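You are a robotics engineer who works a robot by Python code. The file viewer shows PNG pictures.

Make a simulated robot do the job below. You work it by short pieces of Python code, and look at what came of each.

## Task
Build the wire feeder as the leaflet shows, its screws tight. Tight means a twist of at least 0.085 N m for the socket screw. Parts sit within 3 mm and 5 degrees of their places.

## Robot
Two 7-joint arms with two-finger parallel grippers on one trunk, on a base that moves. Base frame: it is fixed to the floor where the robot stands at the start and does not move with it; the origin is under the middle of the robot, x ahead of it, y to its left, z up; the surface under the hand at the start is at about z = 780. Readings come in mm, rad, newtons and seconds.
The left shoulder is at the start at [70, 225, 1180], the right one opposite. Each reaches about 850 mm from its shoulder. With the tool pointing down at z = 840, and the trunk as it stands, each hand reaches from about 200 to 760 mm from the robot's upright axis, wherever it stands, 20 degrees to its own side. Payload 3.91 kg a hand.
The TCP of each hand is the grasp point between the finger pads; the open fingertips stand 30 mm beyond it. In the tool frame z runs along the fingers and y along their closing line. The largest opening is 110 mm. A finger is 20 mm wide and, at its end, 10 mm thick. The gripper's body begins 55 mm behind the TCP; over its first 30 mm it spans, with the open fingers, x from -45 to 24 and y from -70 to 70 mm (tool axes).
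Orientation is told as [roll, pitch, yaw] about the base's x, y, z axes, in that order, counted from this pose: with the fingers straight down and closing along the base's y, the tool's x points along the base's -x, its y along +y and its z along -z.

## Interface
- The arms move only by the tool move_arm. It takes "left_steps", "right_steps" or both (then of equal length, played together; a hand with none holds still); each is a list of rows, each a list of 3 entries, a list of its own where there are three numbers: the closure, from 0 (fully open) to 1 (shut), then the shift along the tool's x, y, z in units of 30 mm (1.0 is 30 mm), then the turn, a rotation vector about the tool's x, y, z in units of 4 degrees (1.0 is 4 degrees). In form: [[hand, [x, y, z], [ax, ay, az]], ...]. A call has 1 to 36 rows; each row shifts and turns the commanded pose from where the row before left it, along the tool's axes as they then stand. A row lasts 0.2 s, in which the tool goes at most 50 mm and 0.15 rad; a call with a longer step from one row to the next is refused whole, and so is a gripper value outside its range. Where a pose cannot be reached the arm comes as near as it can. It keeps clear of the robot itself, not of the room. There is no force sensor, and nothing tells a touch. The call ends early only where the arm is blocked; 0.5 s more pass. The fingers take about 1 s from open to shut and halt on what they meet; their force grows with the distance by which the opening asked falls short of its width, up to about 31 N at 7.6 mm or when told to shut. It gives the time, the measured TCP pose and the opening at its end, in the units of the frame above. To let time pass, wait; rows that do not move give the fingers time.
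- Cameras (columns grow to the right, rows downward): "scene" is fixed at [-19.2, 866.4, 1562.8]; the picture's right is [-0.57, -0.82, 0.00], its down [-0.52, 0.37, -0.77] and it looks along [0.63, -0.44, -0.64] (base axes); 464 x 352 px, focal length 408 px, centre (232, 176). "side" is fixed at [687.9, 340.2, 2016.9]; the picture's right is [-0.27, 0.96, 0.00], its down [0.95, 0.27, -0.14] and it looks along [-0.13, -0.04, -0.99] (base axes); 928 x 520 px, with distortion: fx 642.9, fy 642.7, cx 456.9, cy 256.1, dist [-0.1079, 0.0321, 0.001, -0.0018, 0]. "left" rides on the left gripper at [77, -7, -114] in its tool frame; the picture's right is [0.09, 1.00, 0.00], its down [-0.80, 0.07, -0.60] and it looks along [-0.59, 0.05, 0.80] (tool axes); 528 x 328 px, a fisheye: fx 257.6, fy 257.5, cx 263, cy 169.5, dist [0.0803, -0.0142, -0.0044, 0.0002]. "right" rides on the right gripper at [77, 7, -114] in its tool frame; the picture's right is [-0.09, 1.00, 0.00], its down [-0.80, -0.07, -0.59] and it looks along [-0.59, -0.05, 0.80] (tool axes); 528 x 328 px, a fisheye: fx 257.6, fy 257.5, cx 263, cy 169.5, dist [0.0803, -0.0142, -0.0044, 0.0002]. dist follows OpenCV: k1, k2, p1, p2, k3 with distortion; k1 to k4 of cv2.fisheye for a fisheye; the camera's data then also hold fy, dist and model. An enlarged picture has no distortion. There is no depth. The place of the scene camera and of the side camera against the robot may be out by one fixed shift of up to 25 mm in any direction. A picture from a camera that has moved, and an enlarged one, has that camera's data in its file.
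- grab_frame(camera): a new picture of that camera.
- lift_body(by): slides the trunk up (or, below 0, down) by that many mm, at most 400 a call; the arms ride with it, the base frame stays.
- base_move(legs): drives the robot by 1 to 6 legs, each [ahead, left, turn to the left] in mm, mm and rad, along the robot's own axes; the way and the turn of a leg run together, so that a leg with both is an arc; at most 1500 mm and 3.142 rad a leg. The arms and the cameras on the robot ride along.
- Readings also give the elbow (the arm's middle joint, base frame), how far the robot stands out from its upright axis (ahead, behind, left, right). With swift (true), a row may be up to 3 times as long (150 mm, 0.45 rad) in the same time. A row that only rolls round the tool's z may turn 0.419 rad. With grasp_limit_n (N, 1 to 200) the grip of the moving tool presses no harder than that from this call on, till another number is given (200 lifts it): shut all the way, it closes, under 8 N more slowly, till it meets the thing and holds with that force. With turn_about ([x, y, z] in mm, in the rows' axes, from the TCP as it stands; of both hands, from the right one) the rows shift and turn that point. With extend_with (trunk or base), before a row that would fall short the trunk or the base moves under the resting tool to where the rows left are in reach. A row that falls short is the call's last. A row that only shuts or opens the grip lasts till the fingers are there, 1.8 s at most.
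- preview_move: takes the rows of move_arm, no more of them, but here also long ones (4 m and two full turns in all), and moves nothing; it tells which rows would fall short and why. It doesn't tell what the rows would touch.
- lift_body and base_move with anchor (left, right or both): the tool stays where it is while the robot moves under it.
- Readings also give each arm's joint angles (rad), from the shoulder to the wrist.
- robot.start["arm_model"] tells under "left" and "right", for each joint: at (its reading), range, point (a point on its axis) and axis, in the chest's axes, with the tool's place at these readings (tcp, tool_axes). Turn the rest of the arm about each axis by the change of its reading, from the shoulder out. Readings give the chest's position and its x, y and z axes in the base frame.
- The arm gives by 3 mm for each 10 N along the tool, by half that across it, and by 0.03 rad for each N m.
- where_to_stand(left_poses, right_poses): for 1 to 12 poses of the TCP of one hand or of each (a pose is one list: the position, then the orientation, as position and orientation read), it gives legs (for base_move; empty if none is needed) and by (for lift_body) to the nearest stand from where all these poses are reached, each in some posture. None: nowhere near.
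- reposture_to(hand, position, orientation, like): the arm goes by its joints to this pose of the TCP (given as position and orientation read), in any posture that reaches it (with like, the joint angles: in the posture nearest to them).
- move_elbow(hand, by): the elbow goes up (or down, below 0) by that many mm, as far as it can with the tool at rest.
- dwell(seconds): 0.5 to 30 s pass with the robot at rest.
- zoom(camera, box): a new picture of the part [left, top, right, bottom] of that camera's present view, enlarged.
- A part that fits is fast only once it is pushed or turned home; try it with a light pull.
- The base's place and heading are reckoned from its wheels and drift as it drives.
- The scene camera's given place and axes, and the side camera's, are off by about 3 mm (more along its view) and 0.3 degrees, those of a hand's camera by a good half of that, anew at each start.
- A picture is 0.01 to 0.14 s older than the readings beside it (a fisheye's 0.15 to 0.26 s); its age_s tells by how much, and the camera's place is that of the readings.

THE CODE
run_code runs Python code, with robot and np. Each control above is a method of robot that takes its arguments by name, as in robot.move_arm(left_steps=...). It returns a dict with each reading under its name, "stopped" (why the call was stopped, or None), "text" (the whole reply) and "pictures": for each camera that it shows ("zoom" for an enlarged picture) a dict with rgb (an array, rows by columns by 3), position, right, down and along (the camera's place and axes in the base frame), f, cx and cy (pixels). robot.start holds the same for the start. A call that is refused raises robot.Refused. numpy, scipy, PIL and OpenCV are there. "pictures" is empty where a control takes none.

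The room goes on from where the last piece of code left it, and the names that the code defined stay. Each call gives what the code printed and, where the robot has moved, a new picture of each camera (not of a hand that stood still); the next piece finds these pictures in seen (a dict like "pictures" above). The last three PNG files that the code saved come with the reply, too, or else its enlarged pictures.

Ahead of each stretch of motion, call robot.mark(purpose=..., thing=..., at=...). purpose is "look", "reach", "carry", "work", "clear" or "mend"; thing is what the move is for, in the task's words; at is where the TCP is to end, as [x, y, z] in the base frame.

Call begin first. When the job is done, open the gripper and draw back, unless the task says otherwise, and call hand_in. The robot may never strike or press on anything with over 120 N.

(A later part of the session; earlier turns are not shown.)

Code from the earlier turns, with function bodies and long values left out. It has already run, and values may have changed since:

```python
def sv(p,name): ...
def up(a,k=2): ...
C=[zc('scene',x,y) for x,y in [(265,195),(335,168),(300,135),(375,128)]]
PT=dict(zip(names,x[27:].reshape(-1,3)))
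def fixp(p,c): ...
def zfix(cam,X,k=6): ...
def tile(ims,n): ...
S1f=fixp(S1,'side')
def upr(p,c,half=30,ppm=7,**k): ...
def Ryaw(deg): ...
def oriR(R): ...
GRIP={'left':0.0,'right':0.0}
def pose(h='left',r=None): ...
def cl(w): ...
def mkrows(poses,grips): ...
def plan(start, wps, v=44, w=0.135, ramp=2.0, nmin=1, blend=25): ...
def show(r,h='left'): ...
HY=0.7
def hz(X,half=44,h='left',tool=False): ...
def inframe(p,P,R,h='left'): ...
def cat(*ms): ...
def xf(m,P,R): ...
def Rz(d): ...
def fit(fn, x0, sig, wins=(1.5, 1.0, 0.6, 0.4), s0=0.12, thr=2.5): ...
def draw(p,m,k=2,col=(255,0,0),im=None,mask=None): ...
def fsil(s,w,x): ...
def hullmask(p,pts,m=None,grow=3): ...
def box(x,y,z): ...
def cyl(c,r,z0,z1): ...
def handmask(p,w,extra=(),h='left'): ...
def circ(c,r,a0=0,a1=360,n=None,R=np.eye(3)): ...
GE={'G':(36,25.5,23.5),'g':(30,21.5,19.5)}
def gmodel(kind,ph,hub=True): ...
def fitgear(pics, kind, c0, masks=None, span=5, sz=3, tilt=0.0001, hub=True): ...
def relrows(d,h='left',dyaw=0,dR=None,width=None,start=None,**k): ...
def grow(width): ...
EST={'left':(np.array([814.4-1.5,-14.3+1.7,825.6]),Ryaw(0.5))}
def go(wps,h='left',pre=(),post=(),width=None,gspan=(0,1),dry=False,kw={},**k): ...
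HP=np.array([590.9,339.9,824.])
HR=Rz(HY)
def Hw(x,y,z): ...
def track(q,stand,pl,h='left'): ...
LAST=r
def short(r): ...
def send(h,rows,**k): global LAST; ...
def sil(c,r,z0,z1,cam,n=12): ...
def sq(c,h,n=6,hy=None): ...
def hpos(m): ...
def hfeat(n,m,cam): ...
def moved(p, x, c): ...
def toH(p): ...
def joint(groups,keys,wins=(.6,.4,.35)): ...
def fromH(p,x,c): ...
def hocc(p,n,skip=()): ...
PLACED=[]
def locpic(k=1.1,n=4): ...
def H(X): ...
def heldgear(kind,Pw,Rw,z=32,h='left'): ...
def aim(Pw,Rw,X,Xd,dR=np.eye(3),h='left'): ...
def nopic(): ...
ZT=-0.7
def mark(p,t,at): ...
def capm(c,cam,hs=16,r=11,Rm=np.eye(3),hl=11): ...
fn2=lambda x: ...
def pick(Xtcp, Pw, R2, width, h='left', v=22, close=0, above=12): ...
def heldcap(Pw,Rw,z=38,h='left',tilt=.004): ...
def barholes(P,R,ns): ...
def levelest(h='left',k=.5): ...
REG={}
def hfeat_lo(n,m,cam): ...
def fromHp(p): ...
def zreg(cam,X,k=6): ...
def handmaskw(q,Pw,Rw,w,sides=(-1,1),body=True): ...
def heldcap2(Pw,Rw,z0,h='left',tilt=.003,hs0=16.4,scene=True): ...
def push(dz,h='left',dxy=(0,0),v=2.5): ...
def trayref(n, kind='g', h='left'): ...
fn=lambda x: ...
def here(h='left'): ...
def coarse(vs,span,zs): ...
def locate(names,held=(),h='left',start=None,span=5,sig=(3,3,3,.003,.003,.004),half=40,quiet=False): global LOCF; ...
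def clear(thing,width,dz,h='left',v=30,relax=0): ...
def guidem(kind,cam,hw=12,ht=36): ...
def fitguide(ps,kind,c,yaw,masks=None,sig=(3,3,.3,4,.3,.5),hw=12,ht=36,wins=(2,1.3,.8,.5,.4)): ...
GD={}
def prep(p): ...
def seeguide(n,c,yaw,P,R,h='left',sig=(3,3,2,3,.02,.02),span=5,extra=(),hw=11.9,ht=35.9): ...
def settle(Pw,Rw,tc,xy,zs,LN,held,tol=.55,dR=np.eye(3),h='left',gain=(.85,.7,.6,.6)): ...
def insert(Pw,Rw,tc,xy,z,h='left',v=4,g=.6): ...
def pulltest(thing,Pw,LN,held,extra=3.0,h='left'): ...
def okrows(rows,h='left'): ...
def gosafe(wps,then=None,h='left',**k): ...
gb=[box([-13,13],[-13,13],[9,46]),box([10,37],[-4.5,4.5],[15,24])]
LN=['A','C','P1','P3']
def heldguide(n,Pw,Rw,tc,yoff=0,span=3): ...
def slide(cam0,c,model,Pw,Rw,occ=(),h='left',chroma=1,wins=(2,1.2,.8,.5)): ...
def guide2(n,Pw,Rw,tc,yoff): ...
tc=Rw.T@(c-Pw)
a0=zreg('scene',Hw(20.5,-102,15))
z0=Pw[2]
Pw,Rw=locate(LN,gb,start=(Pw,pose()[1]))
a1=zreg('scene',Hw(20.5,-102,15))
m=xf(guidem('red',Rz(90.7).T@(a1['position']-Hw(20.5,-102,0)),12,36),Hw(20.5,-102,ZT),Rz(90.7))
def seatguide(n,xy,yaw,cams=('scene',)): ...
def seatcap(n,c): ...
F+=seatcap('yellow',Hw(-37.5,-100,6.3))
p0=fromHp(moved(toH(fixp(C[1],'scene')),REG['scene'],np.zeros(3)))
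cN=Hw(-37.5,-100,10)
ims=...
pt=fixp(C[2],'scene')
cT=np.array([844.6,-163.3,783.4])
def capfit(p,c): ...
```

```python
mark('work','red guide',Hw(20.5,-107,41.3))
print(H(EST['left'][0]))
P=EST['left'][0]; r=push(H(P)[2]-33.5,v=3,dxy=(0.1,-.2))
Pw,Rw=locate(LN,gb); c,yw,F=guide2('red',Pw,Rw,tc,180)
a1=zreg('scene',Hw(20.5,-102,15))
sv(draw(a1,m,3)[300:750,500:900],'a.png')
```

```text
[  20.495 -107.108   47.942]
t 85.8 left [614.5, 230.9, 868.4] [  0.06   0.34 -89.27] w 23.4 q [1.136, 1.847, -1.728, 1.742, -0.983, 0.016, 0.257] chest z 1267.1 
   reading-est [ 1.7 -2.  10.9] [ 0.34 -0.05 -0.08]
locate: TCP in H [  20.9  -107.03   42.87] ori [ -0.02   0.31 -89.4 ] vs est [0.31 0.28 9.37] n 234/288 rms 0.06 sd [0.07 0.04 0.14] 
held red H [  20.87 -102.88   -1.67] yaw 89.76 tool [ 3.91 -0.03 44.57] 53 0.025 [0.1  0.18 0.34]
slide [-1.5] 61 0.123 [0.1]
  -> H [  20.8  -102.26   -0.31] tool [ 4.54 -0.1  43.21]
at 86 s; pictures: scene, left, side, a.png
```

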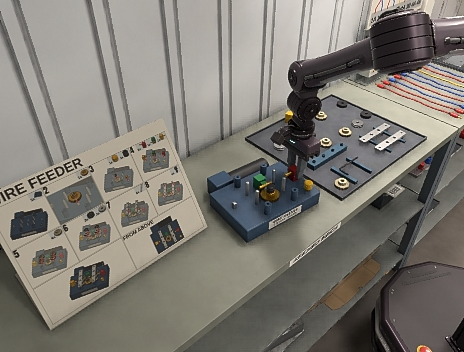

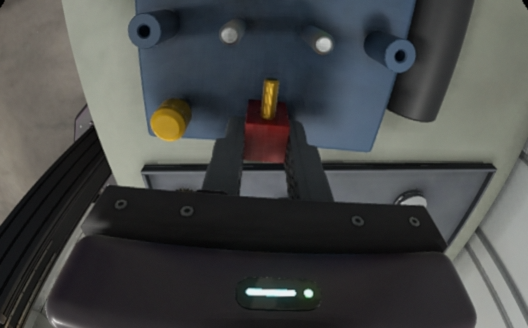

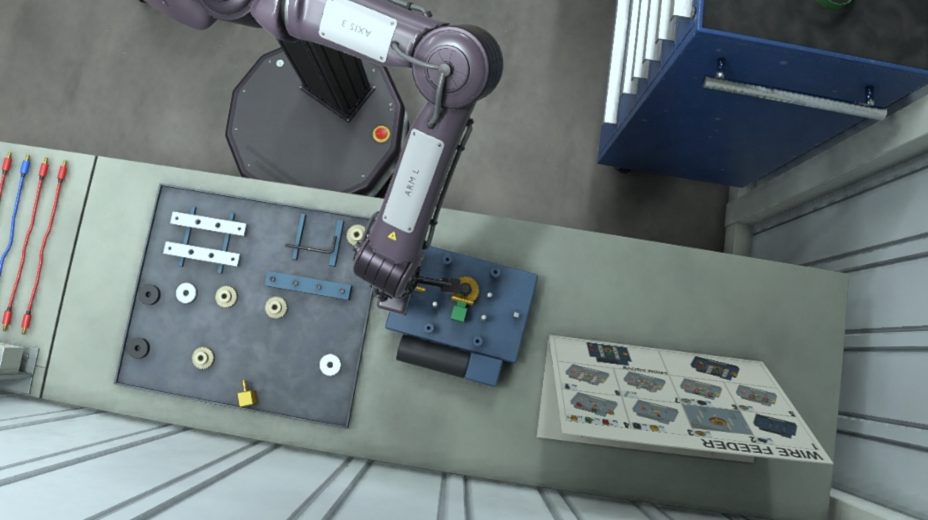

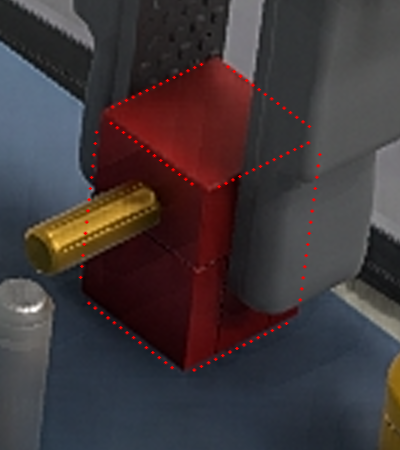

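```python
def hold(h='left',n=2): return [[GRIP[h],[0,0,0],[0,0,0]]]*n
_go=go
def go(wps,h='left',pre=(),post=(),width=None,still=2,**k):
    g=post[-1][0] if len(post) else (cl(width) if width is not None else (pre[-1][0] if len(pre) else GRIP[h]))
    return _go(wps,h=h,pre=pre,post=list(post)+[[g,[0,0,0],[0,0,0]]]*(0 if len(post) else still),width=width,**k)
def clear(thing,width,dz,h='left',v=30,relax=0):
    P,R=EST[h]; mark('clear',thing,P+[0,0,dz+relax]); pre=[]
    if relax:
        ps=plan((P,R),[(P+[0,0,relax],R)],v=8,ramp=1); pre=mkrows(ps,[GRIP[h]]*(len(ps)-1)); P=P+[0,0,relax]; EST[h]=(P,R)
    return go([(P+[0,0,dz],R)],h=h,pre=pre+grow(width),v=v,ramp=1.5,still=0)
Pw,Rw,rise=pulltest('red guide',Pw,LN,gb,extra=3)
a1=zreg('scene',Hw(20.5,-102,15)); sv(draw(a1,m,3)[300:750,500:900],'a.png')
```

```text
t 87.5 left [613.2, 231.4, 870.7] [ -0.23   0.   -89.27] w 23.4 q [1.134, 1.861, -1.717, 1.758, -0.991, 0.017, 0.257] chest z 1267.2 
   reading-est [ 0.4 -1.5  0.8] [-0.    0.23 -0.08]
locate: TCP in H [  20.22 -106.85   44.4 ] ori [ -0.14   0.02 -89.47] vs est [-0.38  0.45 -1.48] n 247/288 rms 0.058 sd [0.06 0.05 0.14] 
rise 1.52
at 88 s; pictures: scene, side, a.png
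```

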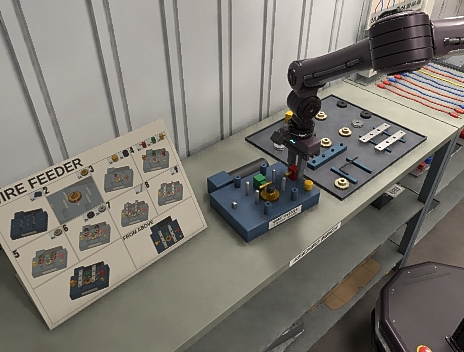

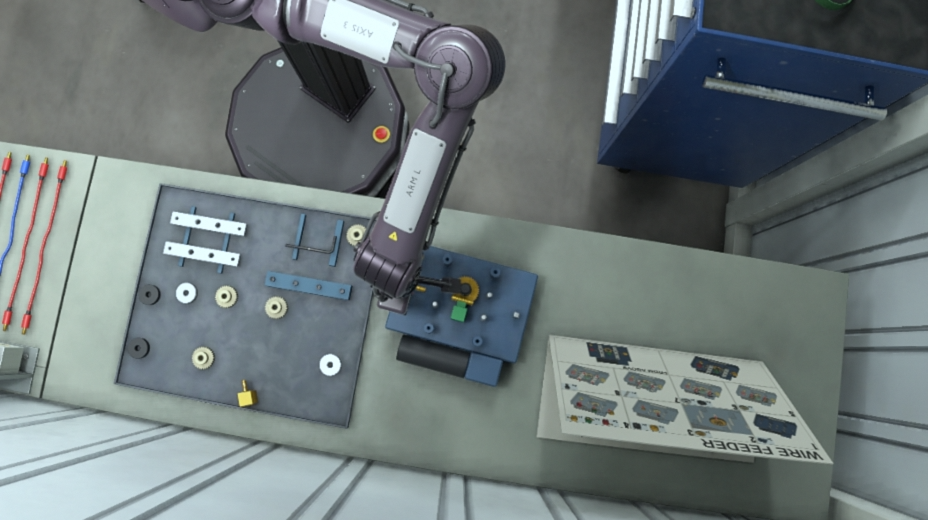

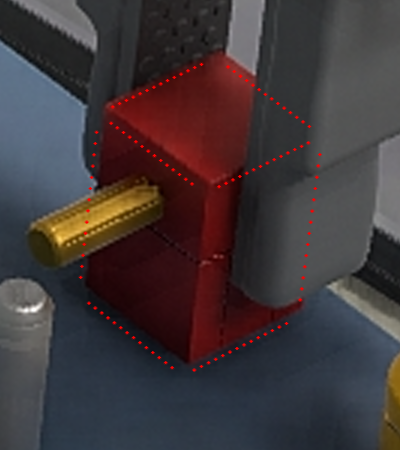

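```python
mark('carry','red guide',Hw(20.5,-107,42.9))
P,R=EST['left']; r=go([(P-[0,0,5],R)],v=4,ramp=1,still=0)
clear('red guide',36,48)
PLACED.append((box([8,33],[-114.5,-89.5],[0,36]),['red'])); PLACED.append((box([16,25],[-90,-66],[21,31]),['red']))
EST['left']=(EST['left'][0]+[0,0,-1],EST['left'][1]); levelest(k=.3)
g=GD['yellow']; X=g[:3]; yw=g[3]+180
mark('reach','yellow guide',X+[0,0,46])
r=gosafe([([740,130,912],Ryaw(-30)),(X+[-8,0,108],Ryaw(yw)),(X+[0,0,80],Ryaw(yw))],then=[(X+[0,0,46],Ryaw(yw))],width=42,blend=18)
P,R=pose(); d=trayref('g4')
x,info,F=seeguide('yellow',X+d,g[3],P,R,sig=(3,3,.3,3,.2,.3),hw=12.0,ht=35.85); print(x,x[:3]-X,info['n'],info['rms'],info['sd'])
sv(draw(F[0][0],F[0][1],1,mask=F[0][2]),'a.png')
```

```text
t 88.3 left [614.0, 231.4, 868.7] [  0.     0.06 -89.27] w 23.4 q [1.131, 1.854, -1.721, 1.752, -0.983, 0.017, 0.257] chest z 1267.2 
   reading-est [ 1.2 -1.5  3.8] [ 0.06  0.   -0.08]
t 90.1 left [613.6, 231.6, 914.4] [ -0.17   0.17 -89.38] w 35.4 q [1.192, 1.934, -1.623, 1.815, -1.141, 0.03, 0.248] chest z 1266.9 
   reading-est [ 0.8 -1.3  1.5] [ 0.17  0.17 -0.19]
t 95.5 left [893.3, 1.7, 865.1] [-0.17  0.23 27.1 ] w 42.6 q [1.302, 0.651, -1.536, 0.513, -1.318, 0.01, 2.255] chest z 1269.9 
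   reading-est [ 0.  -3.8  2.1] [-0.26  0.13 -0.12]
ref g4 [4.95 6.29 0.32] 9 0.094
[ 892.451    4.867  783.237 -152.629   11.982   35.686] [-0.836 -0.615  0.273] 78 0.038 [0.14  0.105 0.296 0.282 0.042 0.233]
at 96 s; pictures: scene, left, side, a.png
```

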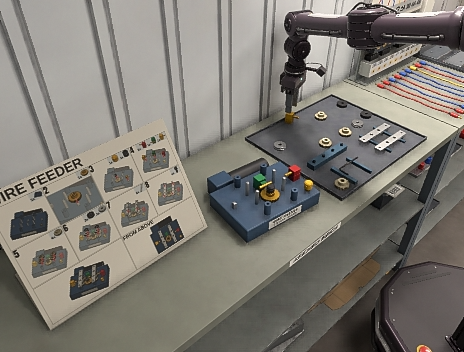

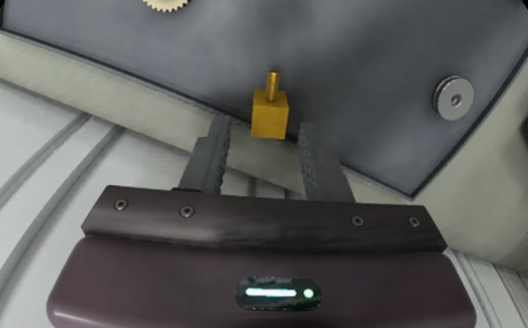

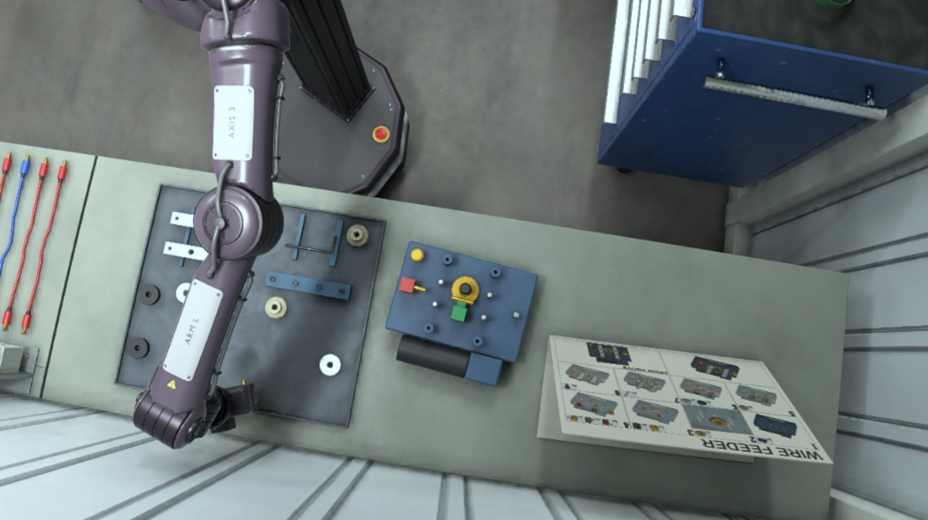

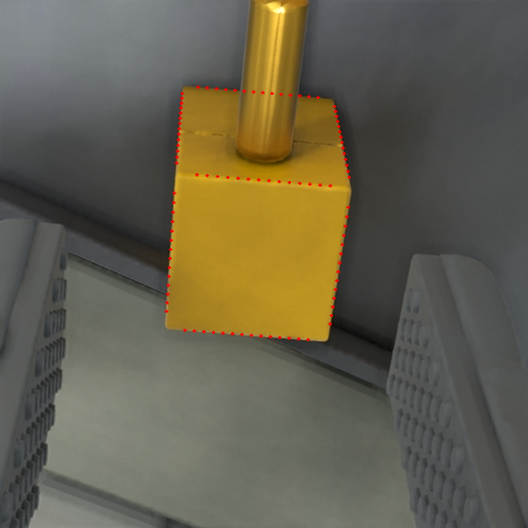

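```python
dyaw=x[3]+180-np.degrees(oriR(R)[2])
r=pick(x[:3]+[0,0,46],P,Rz(dyaw)@EST['left'][1],38)
P,R=pose(); x,F=heldguide('yellow',P,R,np.array([0,0,46.]),180); tc=R.T@(x[:3]-P)
assert 22.5<LAST['left_width']<24
EST['left']=(X-R@tc,EST['left'][1]); levelest(k=.4); P=EST['left'][0]
T=Hw(20.5,102,17.3+5+tc[2]); YT=HY+90
mark('carry','yellow guide',T-[0,0,23])
r=gosafe([(P+[-5,0,55],Ryaw(27)),([760,200,930],Ryaw(50)),([650,390,935],Ryaw(80)),(T+[0,0,42],Ryaw(YT)),(T,Ryaw(YT))],then=[(T-[0,0,30],Ryaw(YT))],blend=18)
LN=['B','D','P2','P4']
Pw,Rw=locate(LN,gb); c,yw,F=guide2('yellow',Pw,Rw,tc,180)
sv(tile([locpic(.6,2),draw(F[0][0],F[0][1],.9,mask=F[0][2]),draw(F[1][0],F[1][1],3,mask=F[1][2])[260:790,450:950]],3),'a.png')
```

```text
t 97.9 left [894.6, 5.7, 832.0] [-0.06 -0.11 27.1 ] w 23.4 q [1.267, 0.557, -1.665, 0.358, -1.232, 0.143, 2.234] chest z 1269.8 
   reading-est [ 2.2 -2.9  4.9] [ 0.   -0.13 -0.39]
held yellow H [ 299.71 -337.85  -40.37] yaw 206.54 tool [-0.02  0.03 48.37] 48 0.051 [0.18 0.16 0.36]
t 102.9 left [609.7, 441.8, 893.5] [ 0.06  0.11 90.64] w 23.4 q [1.054, 1.731, -1.747, 0.949, -1.023, 0.449, 2.843] chest z 1267.8 
   reading-est [-0.5 -0.3 -1.2] [-0.12  0.06 -0.06]
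locate: TCP in H [ 16.18 104.62  68.52] ori [ 0.12  0.16 90.59] vs est [-4.35  2.57 -2.15] n 201/288 rms 0.062 sd [0.11 0.1  0.17] 
held yellow H [ 16.07 104.48  20.1 ] yaw 270.03 tool [ 0.01  0.   48.42] 49 0.051 [0.1  0.19 0.34]
slide [-1.45] 38 0.151 [0.08]
  -> H [ 16.14 103.87  21.41] tool [ 0.63 -0.07 47.11]
at 103 s; pictures: scene, left, side, a.png
```

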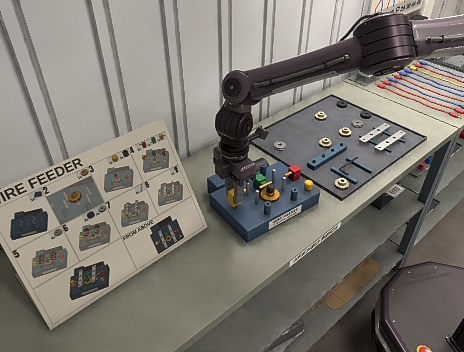

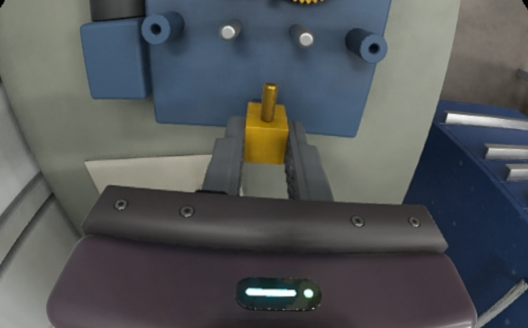

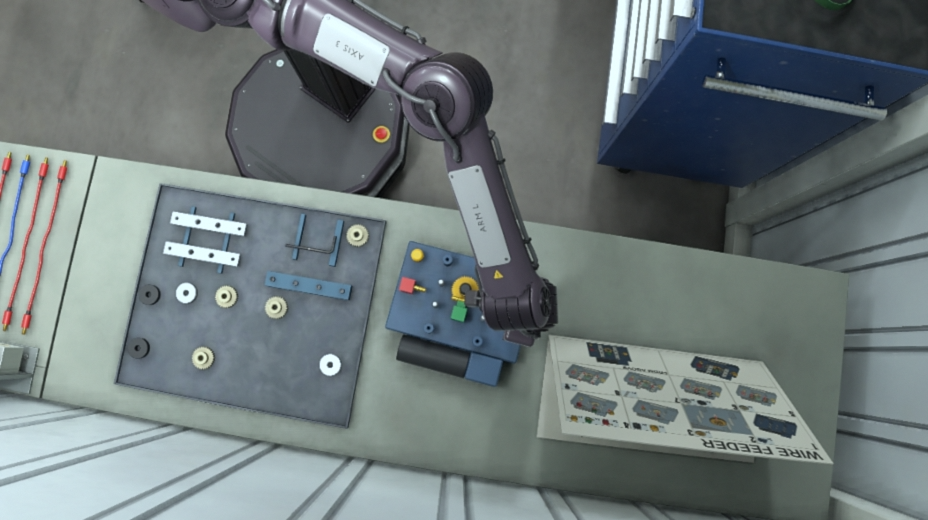

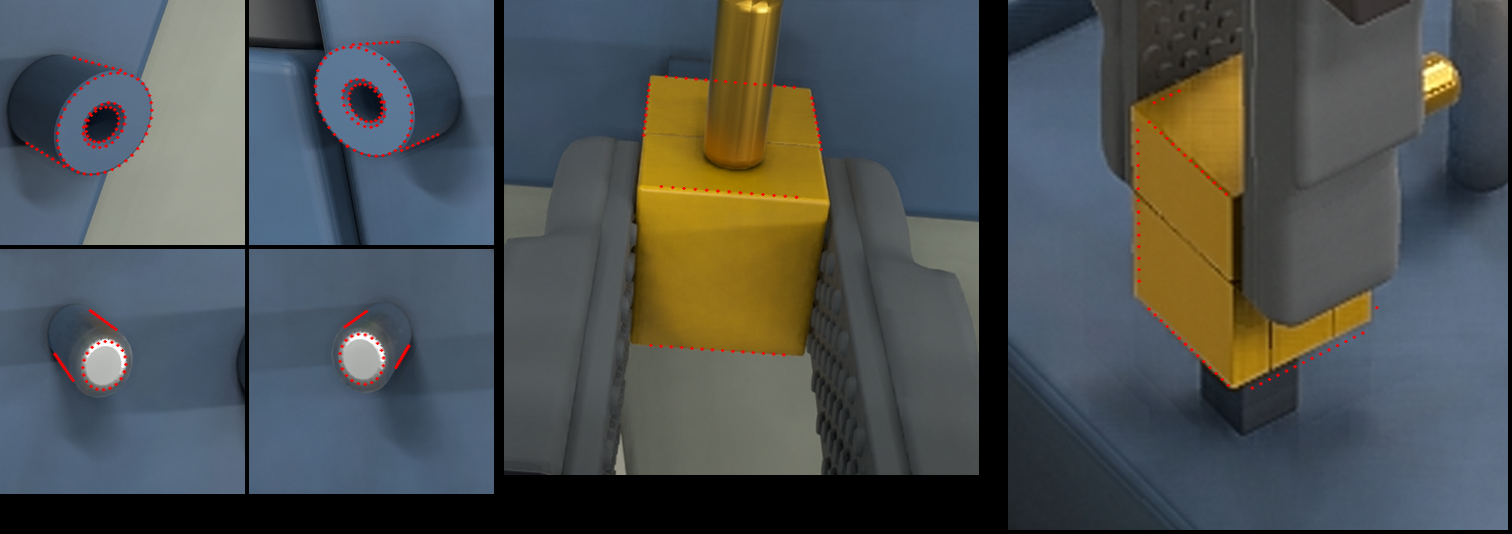

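```python
def dwell(s=.5):
    global LAST
    LAST=robot.dwell(seconds=s)
dwell(.5); show(LAST)
Pw,Rw=locate(LN,gb); c,yw,F=guide2('yellow',Pw,Rw,tc,180)
sv(draw(F[1][0],F[1][1],3,mask=F[1][2])[260:790,450:950],'a.png')
```

```text
t 103.4 left [609.4, 441.8, 893.6] [ 0.06  0.11 90.64] w 23.4 q [1.056, 1.731, -1.747, 0.951, -1.023, 0.449, 2.843] chest z 1267.8 
locate: TCP in H [ 17.76 104.2   67.65] ori [ 0.1   0.15 90.58] vs est [-2.77  2.17 -3.03] n 206/288 rms 0.059 sd [0.11 0.1  0.16] 
held yellow H [ 17.66 104.06  19.25] yaw 270.03 tool [ 0.02  0.01 48.4 ] 52 0.048 [0.1  0.19 0.34]
slide [-1.71] 57 0.1 [0.07]
  -> H [ 17.75 103.33  20.79] tool [ 0.75 -0.07 46.85]
at 103 s; pictures: scene, side, a.png
```

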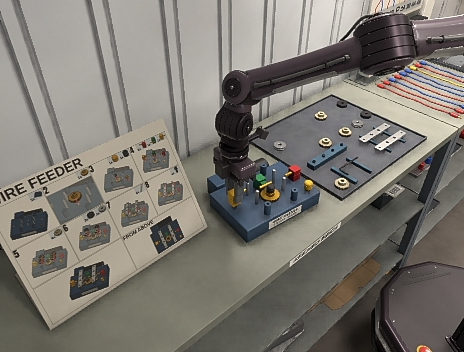

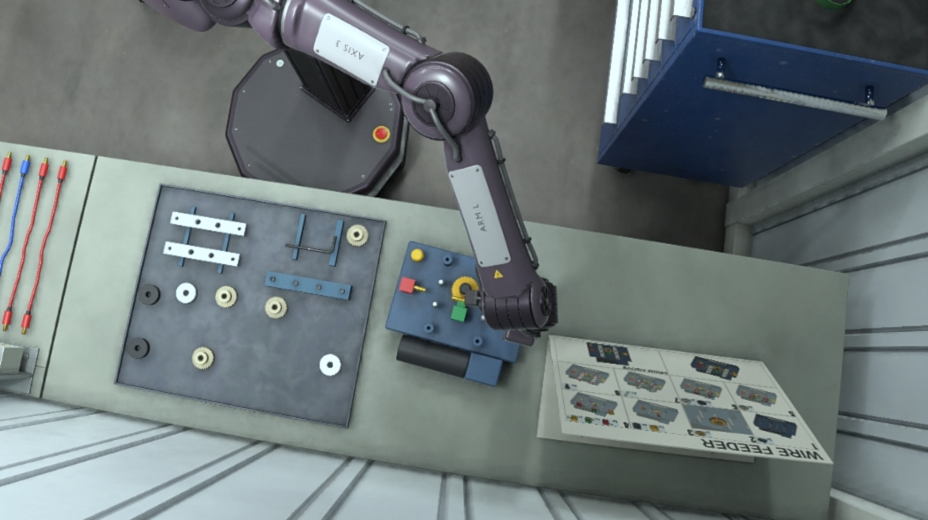

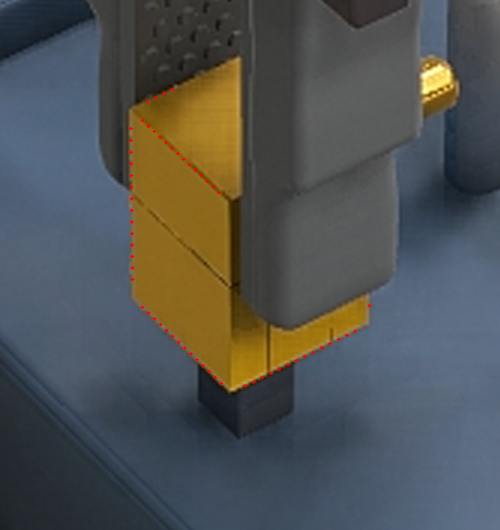

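```python
tc=Rw.T@(c-Pw)
Pw,Rw,e=settle(Pw,Rw,tc,(20.5,102),[19.5,19,18.8],LN,gb,dR=Rz(HY+270-yw),gain=(1,.8,.7))
if e<.7:
    insert(Pw,Rw,tc,(20.5,102),-6.5); Pw,Rw=locate(LN,gb); print('base',H(Pw+Rw@tc)); c,yw,F=guide2('yellow',Pw,Rw,tc,180)
a1=zreg('scene',Hw(20.5,102,15)); m=xf(guidem('y',Rz(90.7).T@(a1['position']-Hw(20.5,102,0)),12,36),Hw(20.5,102,ZT),Rz(90.7))
sv(draw(a1,m,3)[300:750,500:900],'a.png')
```

```text
t 104.5 left [611.9, 439.3, 891.5] [ 0.06  0.11 90.64] w 23.4 q [1.054, 1.719, -1.747, 0.941, -1.021, 0.449, 2.848] chest z 1267.8 
   reading-est [ 1.7 -3.7  1.1] [-0.12  0.06 -0.03]
locate: TCP in H [ 21.94 102.38  65.6 ] ori [ 0.1   0.17 90.54] vs est [ 1.43 -0.47 -0.75] n 208/288 rms 0.065 sd [0.1  0.1  0.17] 
   part at [ 21.92 101.5   18.75]
t 105.4 left [609.8, 441.4, 893.1] [ 0.06  0.11 90.64] w 23.4 q [1.054, 1.724, -1.747, 0.948, -1.021, 0.447, 2.847] chest z 1267.8 
   reading-est [-0.6 -1.5  3.2] [-0.12  0.06 -0.03]
locate: TCP in H [ 20.16 103.12  66.48] ori [ 0.12  0.18 90.61] vs est [-0.64  0.33  0.62] n 199/288 rms 0.062 sd [0.11 0.1  0.17] 
   part at [ 20.13 102.22  19.62]
t 107.5 left [610.8, 440.7, 872.6] [-0.06  0.   90.87] w 23.4 q [1.028, 1.672, -1.824, 0.908, -0.922, 0.501, 2.908] chest z 1266.6 
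   reading-est [ 0.8 -2.4  8.2] [ 0.   -0.06  0.2 ]
locate: TCP in H [ 20.72 102.73  46.28] ori [ 0.02  0.04 90.71] vs est [ 0.34 -0.25  5.92] n 203/288 rms 0.06 sd [0.07 0.06 0.16] 
base [ 20.768 101.947  -0.578]
held yellow H [ 20.65 102.6   -2.01] yaw 270.16 tool [ 0.09  0.05 48.29] 47 0.037 [0.11 0.19 0.34]
slide [-1.61] 48 0.089 [0.07]
  -> H [ 20.73 101.91  -0.56] tool [ 0.78 -0.03 46.84]
at 108 s; pictures: scene, left, side, a.png
```

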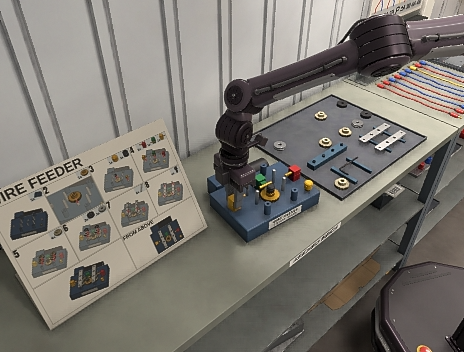

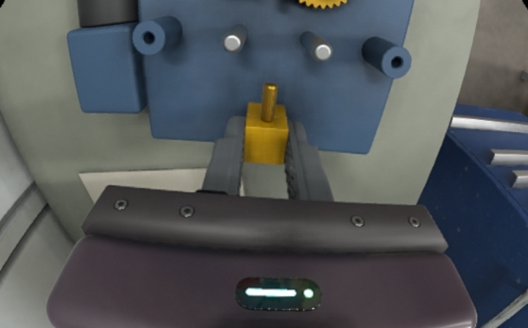

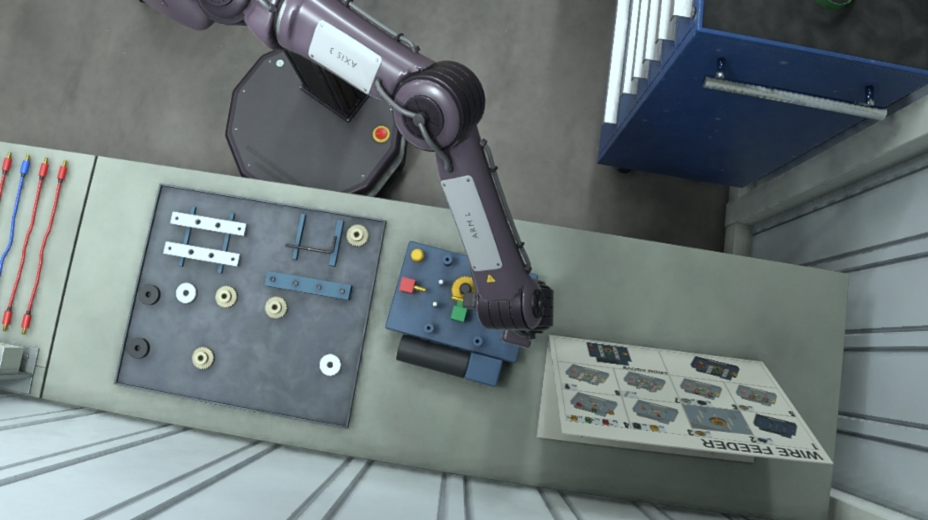

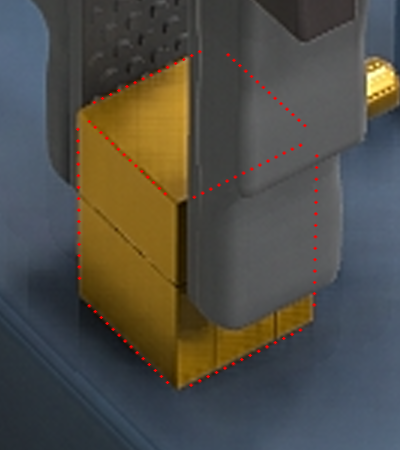

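```python
clear('yellow guide',36,48,relax=5)
PLACED.append((box([8,33],[89.5,114.5],[0,36]),['yellow'])); PLACED.append((box([16,25],[66,90],[21,31]),['yellow']))
levelest(k=.3)
def wrap(a,p): return (a+p/2)%p-p/2
def sidegear(X,kind='g',src=None):
    p=src or zfix('side',X); x,info,F=fitgear([p],kind,X,span=2,sz=.05,hub=False); return x,info
PH={'G':-1.05}
GP={'P1':(0,-45),'P2':(0,45),'P3':(41,-45),'P4':(41,45)}
def meshphase(n):
    o,N0={'P1':('G',36),'P2':('G',36),'P3':('P1',30),'P4':('P2',30)}[n]; c0=np.array(GP.get(o,(0,0))); d=np.array(GP[n])-c0; a=np.degrees(np.arctan2(d[1],d[0]))
    de=wrap(PH[o]-a,360/N0); return wrap(a+180+6-de*N0/30,12)
TG={}
for n in ['g1','g2','g3','g4']:
    x,info=sidegear(PT[n]-[0,0,10],src=S1f); TG[n]=x; print(n,x[:4],info['rms'])
def reachgear(n,pin,via):
    X=TG[n][:3]; yw=HY+wrap(TG[n][3]-HY-meshphase(pin),12)
    mark('reach','gear',X+[0,0,32])
    gosafe(via(yw)+[(X+[0,0,95],Ryaw(yw)),(X+[0,0,62],Ryaw(yw))],then=[(X+[0,0,32],Ryaw(yw))],width=38,blend=18,ramp=3)
    P,R=pose(); p=hz(X+[0,0,3],50); x,info,F=fitgear([inframe(p,P,R)],'g',X+(P-EST['left'][0])*[.5,.5,0],[handmask(p,LAST['left_width'])],span=6)
    print('gear',x[:4],'off',(x[:3]-X).round(2),info['n'],info['rms']); assert info['n']>130
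    return x,P,R,F
x,P,R,F=reachgear('g1','P1',lambda yw:[([590,300,922],Ryaw(45))])
sv(draw(F[0][0],F[0][1],.8,mask=F[0][2]),'a.png')
```

```text
t 109.7 left [611.9, 441.1, 919.0] [ 0.06  0.11 90.87] w 35.6 q [1.047, 1.763, -1.641, 0.958, -1.124, 0.407, 2.793] chest z 1266.6 
   reading-est [ 1.9 -2.   1.6] [-0.12  0.06  0.2 ]
g1 [542.081 111.992 793.8     0.372] 0.085
g2 [717.395   2.794 793.502  -5.796] 0.081
g3 [724.432 -97.299 793.466   2.159] 0.084
g4 [ 848.057 -104.223  793.502   -0.996] 0.081
t 113.8 left [543.2, 110.7, 856.9] [-0.17 -0.06 -0.69] w 37.4 q [1.025, 1.864, -1.754, 2.173, -0.876, -0.243, 2.114] chest z 1269.4 
   reading-est [ 1.1 -1.3  1.1] [-0.17 -0.05  0.2 ]
gear [543.858 110.799 793.858   0.574] off [ 1.78 -1.19  0.06] 226 0.039
at 114 s; pictures: scene, left, side, a.png
```

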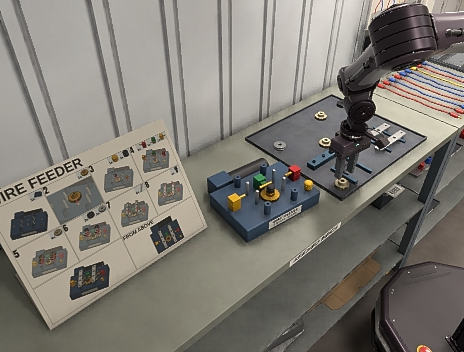

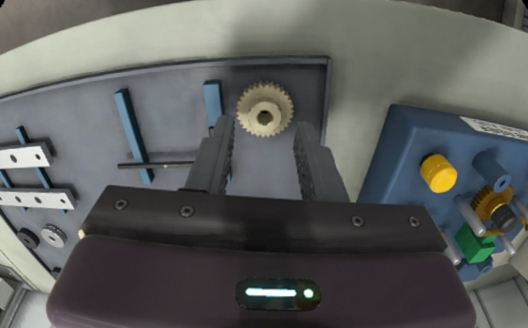

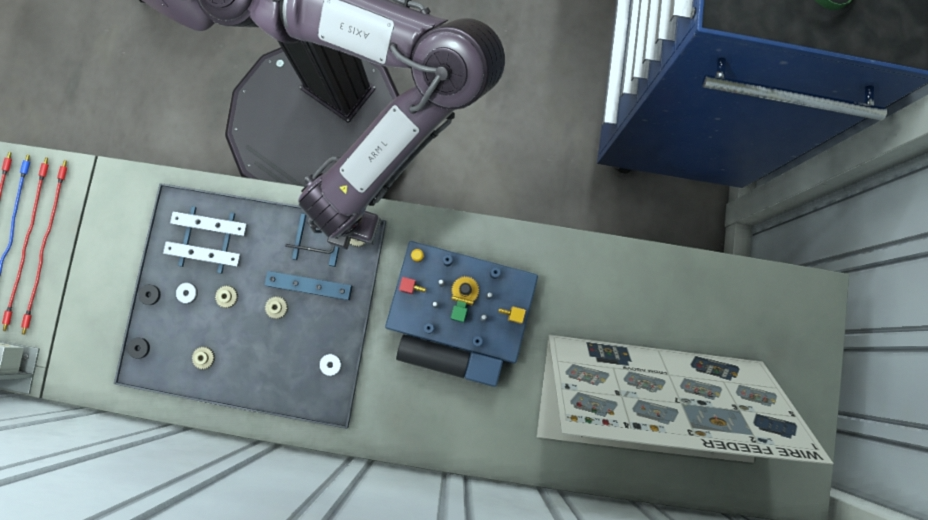

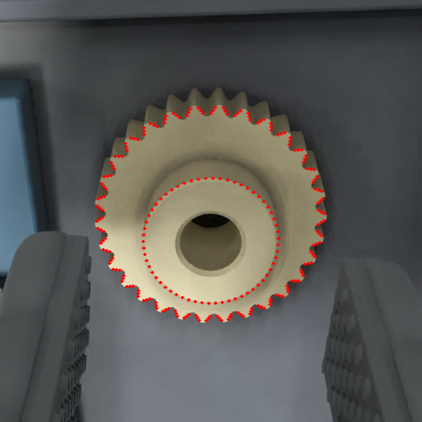

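```python
def placedgear(n,cam='side',Pw=None,Rw=None,held=()):
    kind='G' if n=='G' else 'g'; c=Hw(*GP.get(n,(0,0)),9.3)
    if cam=='side': q=zreg('side',c); k=None
    else: p=hz(c,48); q=inframe(p,Pw,Rw); k=handmask(p,LAST['left_width'],held)
    k=np.zeros(q['rgb'].shape[:2],np.uint8) if k is None else k
    for o in PLACED:
        if n not in o[1] and o[0][:,2].max()>12: k=hullmask(q,o[0]@HR.T+HP,k,1)
    x,info,F=fitgear([q],kind,c,[k],span=0,sz=.05 if cam=='side' else 2,hub=False); print('placed',n,H(x[:3]).round(2),'phase',round(wrap(x[3]-HY,360/GE[kind][0]),2),info['n'],info['rms'])
    return x,info,F
xG,info,FG=placedgear('G'); PH['G']=wrap(xG[3]-HY,10)
gh=cyl([0,0],22.5,32,42)
def carrygear(n,pin,x,P,via,LN):
    pick(x[:3]+[0,0,31.7],P,EST['left'][1],34)
    assert 22.3<LAST['left_width']<24
    P,R=pose(); xg,F=heldgear('g',P,R); tc=R.T@(xg[:3]-P)
    EST['left']=(TG[n][:3]-R@tc,EST['left'][1]); levelest(k=.4); P,R=EST['left']
    yw=np.degrees(oriR(R)[2])+wrap(meshphase(pin)+HY-xg[3],12)
    T=Hw(*GP[pin],43+10+5)-Ryaw(yw)@tc; mark('carry','gear',T-[0,0,48])
    gosafe([(P+[0,0,55],R)]+[(v,Ryaw(yw)) for v in via]+[(T+[0,0,22],Ryaw(yw)),(T,Ryaw(yw))],blend=18,ramp=3,still=0); dwell(.8)
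    Pw,Rw=locate(LN,[gh]); xg,F=heldgear('g',Pw,Rw); return Pw,Rw,xg
LN=['A','B','P2','P4']
Pw,Rw,xg=carrygear('g1','P1',x,P,[[560,190,925]],LN)
xG,info,FG=placedgear('G','hand',Pw,Rw,[gh])
sv(tile([locpic(.6,2),draw(FG[0][0],FG[0][1],.9,mask=FG[0][2])],2),'a.png')
```

```text
placed G [-0.01  0.6   9.3 ] phase -1.03 149 0.027
t 115.4 left [543.5, 108.6, 827.2] [-0.11  0.06 -0.74] w 22.7 q [0.986, 1.782, -1.805, 2.101, -0.789, -0.267, 2.101] chest z 1269.4 
   reading-est [ 0.8 -3.5  2.7] [-0.11  0.06  0.14]
held gear: H [ -50.47 -230.8   -29.78] phase -0.14 tilt [-0.26  0.1 ] tool [ 0.21 -0.04 32.98] 133 0.025
t 117.7 left [596.1, 292.2, 915.6] [-0.23  0.06  0.52] w 22.7 q [1.042, 1.993, -1.592, 1.696, -1.04, 0.148, 1.672] chest z 1268.2 
   reading-est [ 4.4 -2.7  0.6] [-0.23  0.06 -0.04]
locate: TCP in H [  2.69 -45.49  88.94] ori [-0.26  0.07  0.44] vs est [ 2.48 -0.5  -2.03] n 209/288 rms 0.058 sd [0.12 0.14 0.23] 
held gear: H [  2.39 -45.68  56.02] phase 1.06 tilt [-0.39  0.1 ] tool [ 0.26 -0.04 32.92] 129 0.039
placed G [0.24 0.78 8.4 ] phase -0.99 120 0.021
at 119 s; pictures: scene, left, side, a.png
```

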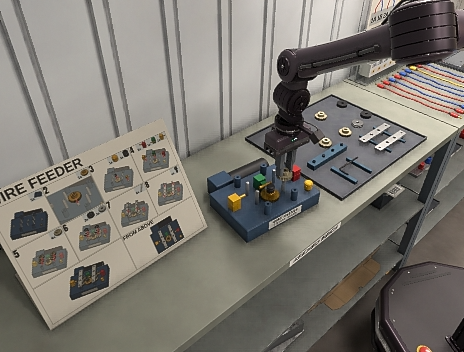

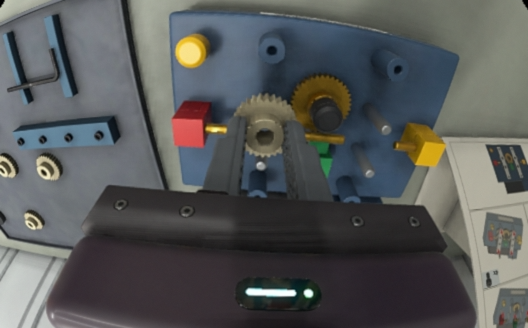

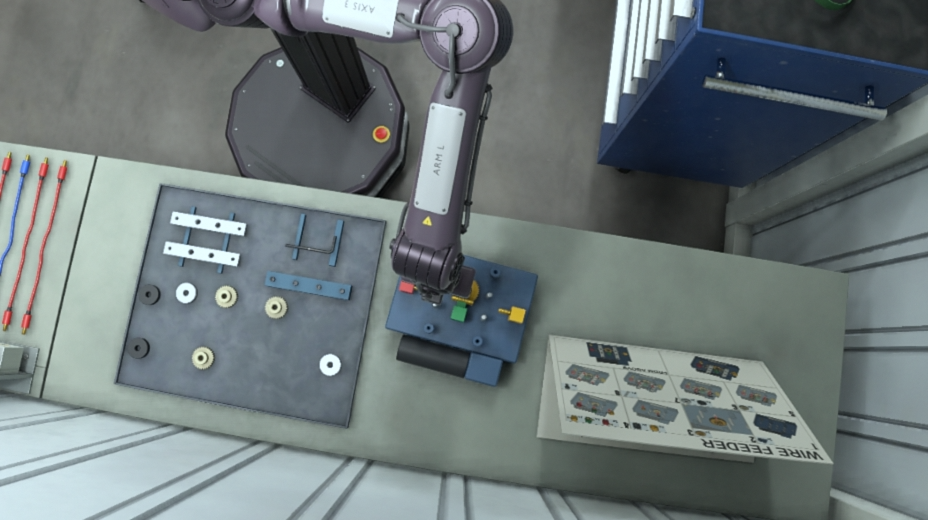

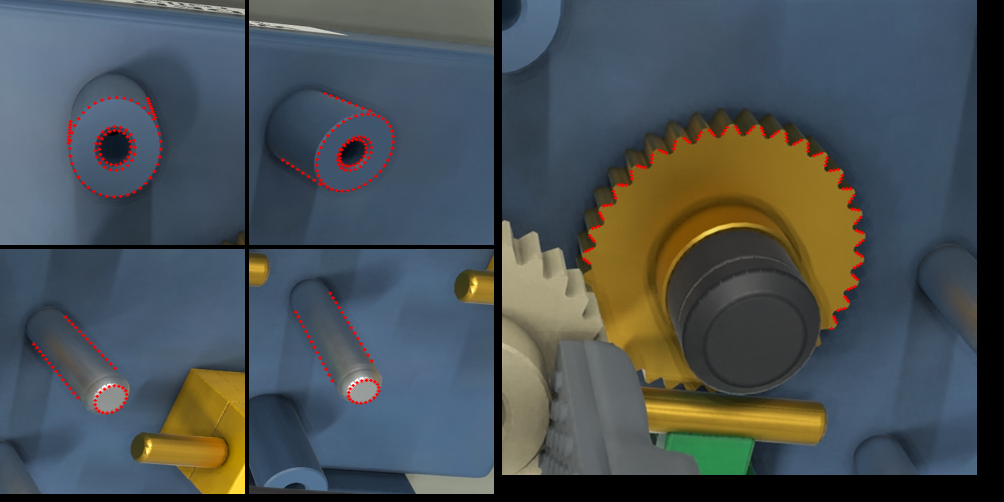

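```python
GE={'G':(36,25.38,23.39),'g':(30,21.4,19.41)}
def seatgear(pin,Pw,Rw,LN):
    xg,F=heldgear('g',Pw,Rw); tc=Rw.T@(xg[:3]-Pw); xy=GP[pin]
    Pw,Rw,e=settle(Pw,Rw,tc,xy,[55,54.5,54.3],LN,[gh],tol=.8,dR=Rz(wrap(meshphase(pin)+HY-xg[3],12)),gain=(.9,.7,.7))
    assert e<.9
    c=H(Pw+Rw@tc); t=c[:2]+(np.array(xy)-c[:2])*.6
    a=aim(Pw,Rw,Pw+Rw@tc,Hw(t[0],t[1],c[2]-.7)); go([a,(a[0]-[0,0,c[2]-.7-7.8],a[1])],v=6,ramp=2,blend=.5)
    Pw,Rw=locate(LN,[gh]); xg,F=heldgear('g',Pw,Rw); return Pw,Rw,xg,F
Pw,Rw,xg,F=seatgear('P1',Pw,Rw,LN)
sv(tile([draw(F[0][0],F[0][1],.9,mask=F[0][2]),up(zreg('scene',Hw(0,-35,10))['rgb'],3)[300:750,450:950]],2),'a.png')
```

```text
held gear: H [  2.13 -45.71  56.53] phase 1.05 tilt [-0.39  0.1 ] tool [ 0.52 -0.07 32.41] 120 0.032
t 119.6 left [592.8, 293.6, 913.0] [-0.23  0.06  0.52] w 22.7 q [1.04, 2.0, -1.599, 1.7, -1.03, 0.15, 1.67] chest z 1268.2 
   reading-est [ 0.6 -1.5  1.6] [-0.23  0.05 -0.23]
locate: TCP in H [  0.13 -43.78  87.77] ori [-0.25  0.1   0.41] vs est [-0.65  1.06  0.36] n 211/288 rms 0.059 sd [0.11 0.13 0.24] 
   part at [ -0.44 -43.99  55.36]
t 120.5 left [590.4, 293.2, 911.8] [-0.23 -0.06  0.52] w 22.7 q [1.04, 1.998, -1.604, 1.702, -1.025, 0.148, 1.672] chest z 1268.2 
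   reading-est [-1.5 -2.2  0.9] [-0.23 -0.06 -0.23]
locate: TCP in H [ -0.59 -44.77  86.1 ] ori [-0.25  0.02  0.45] vs est [-1.02 -0.29 -0.81] n 204/288 rms 0.058 sd [0.11 0.13 0.23] 
   part at [ -1.11 -44.97  53.69]
t 121.4 left [592.9, 292.9, 912.5] [-0.23  0.06  0.52] w 22.7 q [1.04, 1.997, -1.599, 1.702, -1.03, 0.148, 1.672] chest z 1268.2 
   reading-est [ 1.3 -2.2  1.8] [-0.23  0.05 -0.23]
locate: TCP in H [  0.18 -45.    86.27] ori [-0.26  0.11  0.42] vs est [-0.01 -0.21 -0.44] n 210/288 rms 0.058 sd [0.11 0.13 0.23] 
   part at [ -0.4  -45.21  53.86]
t 123.9 left [593.4, 292.4, 867.4] [-0.11  0.06  0.63] w 22.7 q [1.016, 1.908, -1.712, 1.635, -0.89, 0.134, 1.695] chest z 1267.6 
   reading-est [ 1.5 -2.6  3.2] [-0.12  0.06 -0.12]
locate: TCP in H [  0.86 -45.28  41.27] ori [-0.11  0.07  0.43] vs est [ 0.44 -0.4   1.06] n 200/256 rms 0.06 sd [0.08 0.06 0.2 ] 
held gear: H [  0.32 -45.39   8.84] phase 0.98 tilt [-0.26  0.09] tool [ 0.5  -0.05 32.43] 113 0.03
at 124 s; pictures: scene, left, side, a.png
```

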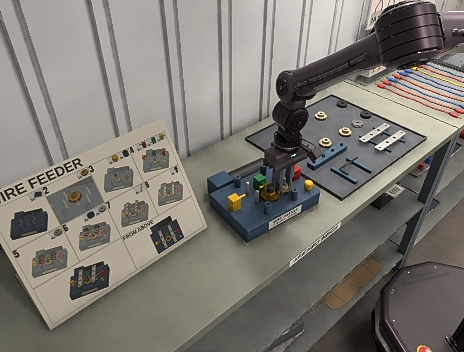

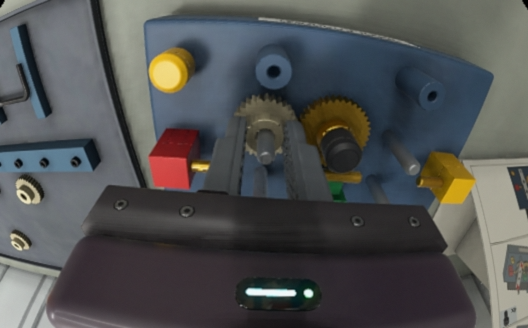

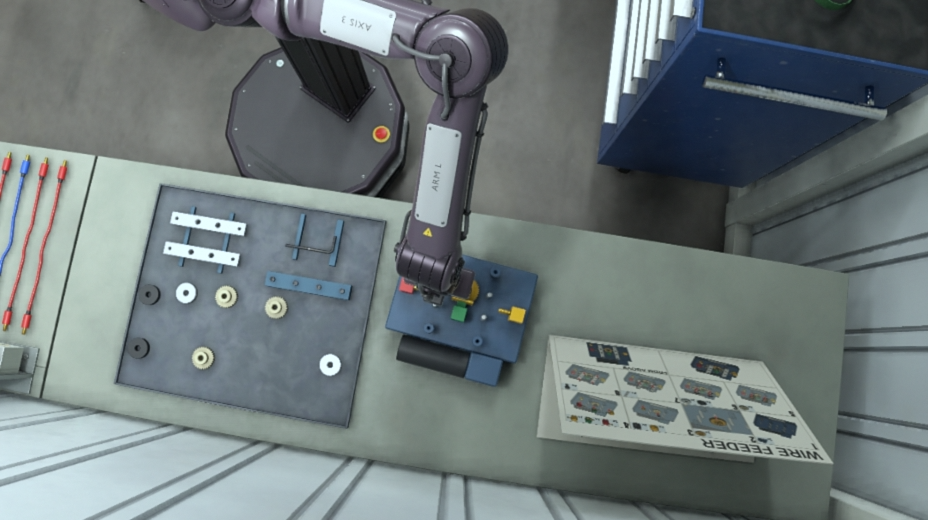

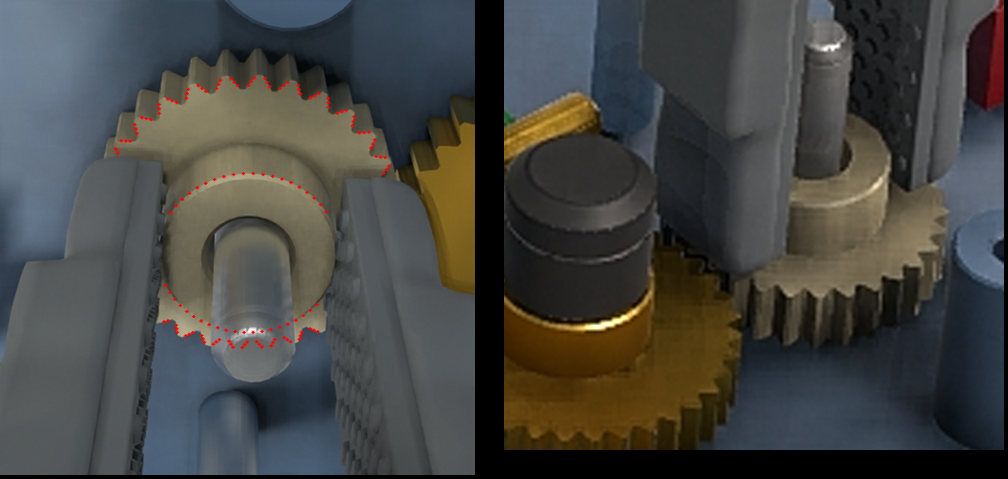

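```python
def seatgear(pin,Pw,Rw,LN):
    xg,F=heldgear('g',Pw,Rw); tc=Rw.T@(xg[:3]-Pw); xy=GP[pin]
    Pw,Rw,e=settle(Pw,Rw,tc,xy,[55,54.5,54.3],LN,[gh],tol=1.25,dR=Rz(wrap(meshphase(pin)+HY-xg[3],12)),gain=(.9,.6,.6))
    assert e<1.3
    c=H(Pw+Rw@tc); t=c[:2]+(np.array(xy)-c[:2])*.6
    a=aim(Pw,Rw,Pw+Rw@tc,Hw(t[0],t[1],c[2]-.7)); go([a,(a[0]-[0,0,c[2]-.7-7.8],a[1])],v=6,ramp=2,blend=.5)
    Pw,Rw=locate(LN,[gh]); xg,F=heldgear('g',Pw,Rw); return Pw,Rw,xg,F
def gdone(pin,xg):
    PH[pin]=wrap(xg[3]-HY,12); clear('gear',30,46); PLACED.append((cyl(GP[pin],22,0,10),[pin])); PLACED.append((cyl(GP[pin],12.5,0,20),[pin])); levelest(k=.3)
gdone('P1',xg)
x,P,R,F=reachgear('g2','P2',lambda yw:[([650,160,912],Ryaw(yw))])
xG,info,FG=placedgear('G'); PH['G']=wrap(xG[3]-HY,10); x1,info,_=placedgear('P1'); PH['P1']=wrap(x1[3]-HY,12)
LN=['A','B','P1','P3']
Pw,Rw,xg=carrygear('g2','P2',x,P,[[650,220,930]],LN)
Pw,Rw,xg,F=seatgear('P2',Pw,Rw,LN)
sv(tile([draw(F[0][0],F[0][1],.9,mask=F[0][2]),up(zreg('scene',Hw(0,35,10))['rgb'],3)[300:750,450:950]],2),'a.png')
```

```text
t 125.8 left [594.1, 292.9, 911.8] [-0.11  0.17  0.63] w 29.9 q [1.018, 1.991, -1.587, 1.7, -1.021, 0.152, 1.679] chest z 1267.5 
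   reading-est [ 2.2 -2.1  1.6] [-0.12  0.17 -0.12]
t 128.6 left [720.3, 1.6, 857.0] [-0.06  0.    4.76] w 38.9 q [1.1, 1.236, -1.48, 1.66, -1.225, -0.183, 2.391] chest z 1272.9 
   reading-est [ 2.9 -1.2  1.5] [-0.06 -0.   -0.21]
gear [718.772   1.118 793.556  -5.773] off [ 1.38 -1.68  0.05] 236 0.039
placed G [-0.05  0.6   9.3 ] phase -1.01 143 0.063
placed P1 [  0.24 -45.45   9.3 ] phase 0.93 167 0.051
t 130.6 left [718.9, 0.4, 827.6] [-0.17  0.17  4.87] w 22.5 q [1.045, 1.196, -1.497, 1.602, -1.154, -0.195, 2.365] chest z 1272.9 
   reading-est [ 3.  -1.9  3.8] [-0.19  0.16 -0.09]
held gear: H [ 124.72 -341.1   -29.22] phase -6.39 tilt [-0.03 -0.  ] tool [-0.97 -0.03 32.82] 131 0.025
t 134.0 left [591.3, 380.5, 914.3] [ 0.11 -0.17  0.57] w 22.5 q [1.04, 1.934, -1.658, 1.372, -1.014, 0.288, 1.445] chest z 1271.4 
   reading-est [ 1.9 -4.4 -0.5] [ 0.12 -0.17  0.04]
locate: TCP in H [-0.13 43.64 88.7 ] ori [ 0.11 -0.16  0.47] vs est [ 0.86 -1.39 -2.12] n 220/288 rms 0.063 sd [0.11 0.14 0.21] 
held gear: H [ 0.83 43.65 56.01] phase 1.22 tilt [ 0.13 -0.22] tool [-0.87 -0.05 32.69] 121 0.042
held gear: H [ 0.83 43.65 56.01] phase 1.22 tilt [ 0.13 -0.22] tool [-0.87 -0.05 32.69] 119 0.045
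t 135.7 left [589.8, 382.6, 913.7] [ 0.   -0.17  0.69] w 22.5 q [1.04, 1.936, -1.662, 1.372, -1.012, 0.29, 1.445] chest z 1271.4 
   reading-est [ 0.3 -2.1  2. ] [ 0.   -0.17  0.16]
locate: TCP in H [-1.35 43.93 88.35] ori [ 0.02 -0.17  0.49] vs est [-0.47 -0.93  0.66] n 221/288 rms 0.06 sd [0.11 0.14 0.19] 
   part at [-0.39 43.89 55.66]
t 138.4 left [589.2, 383.0, 868.1] [-0.06 -0.4   0.8 ] w 22.5 q [1.072, 1.848, -1.827, 1.3, -0.869, 0.312, 1.482] chest z 1272.8 
   reading-est [-0.  -1.5  3.6] [-0.05 -0.4   0.28]
locate: TCP in H [-1.06 45.61 42.06] ori [-0.07 -0.38  0.45] vs est [0.05 1.01 1.57] n 198/254 rms 0.063 sd [0.07 0.06 0.19] 
held gear: H [-0.02 45.5   9.46] phase 1.18 tilt [-0.01 -0.37] tool [-0.83 -0.06 32.61] 112 0.043
at 138 s; pictures: scene, left, side, a.png
```

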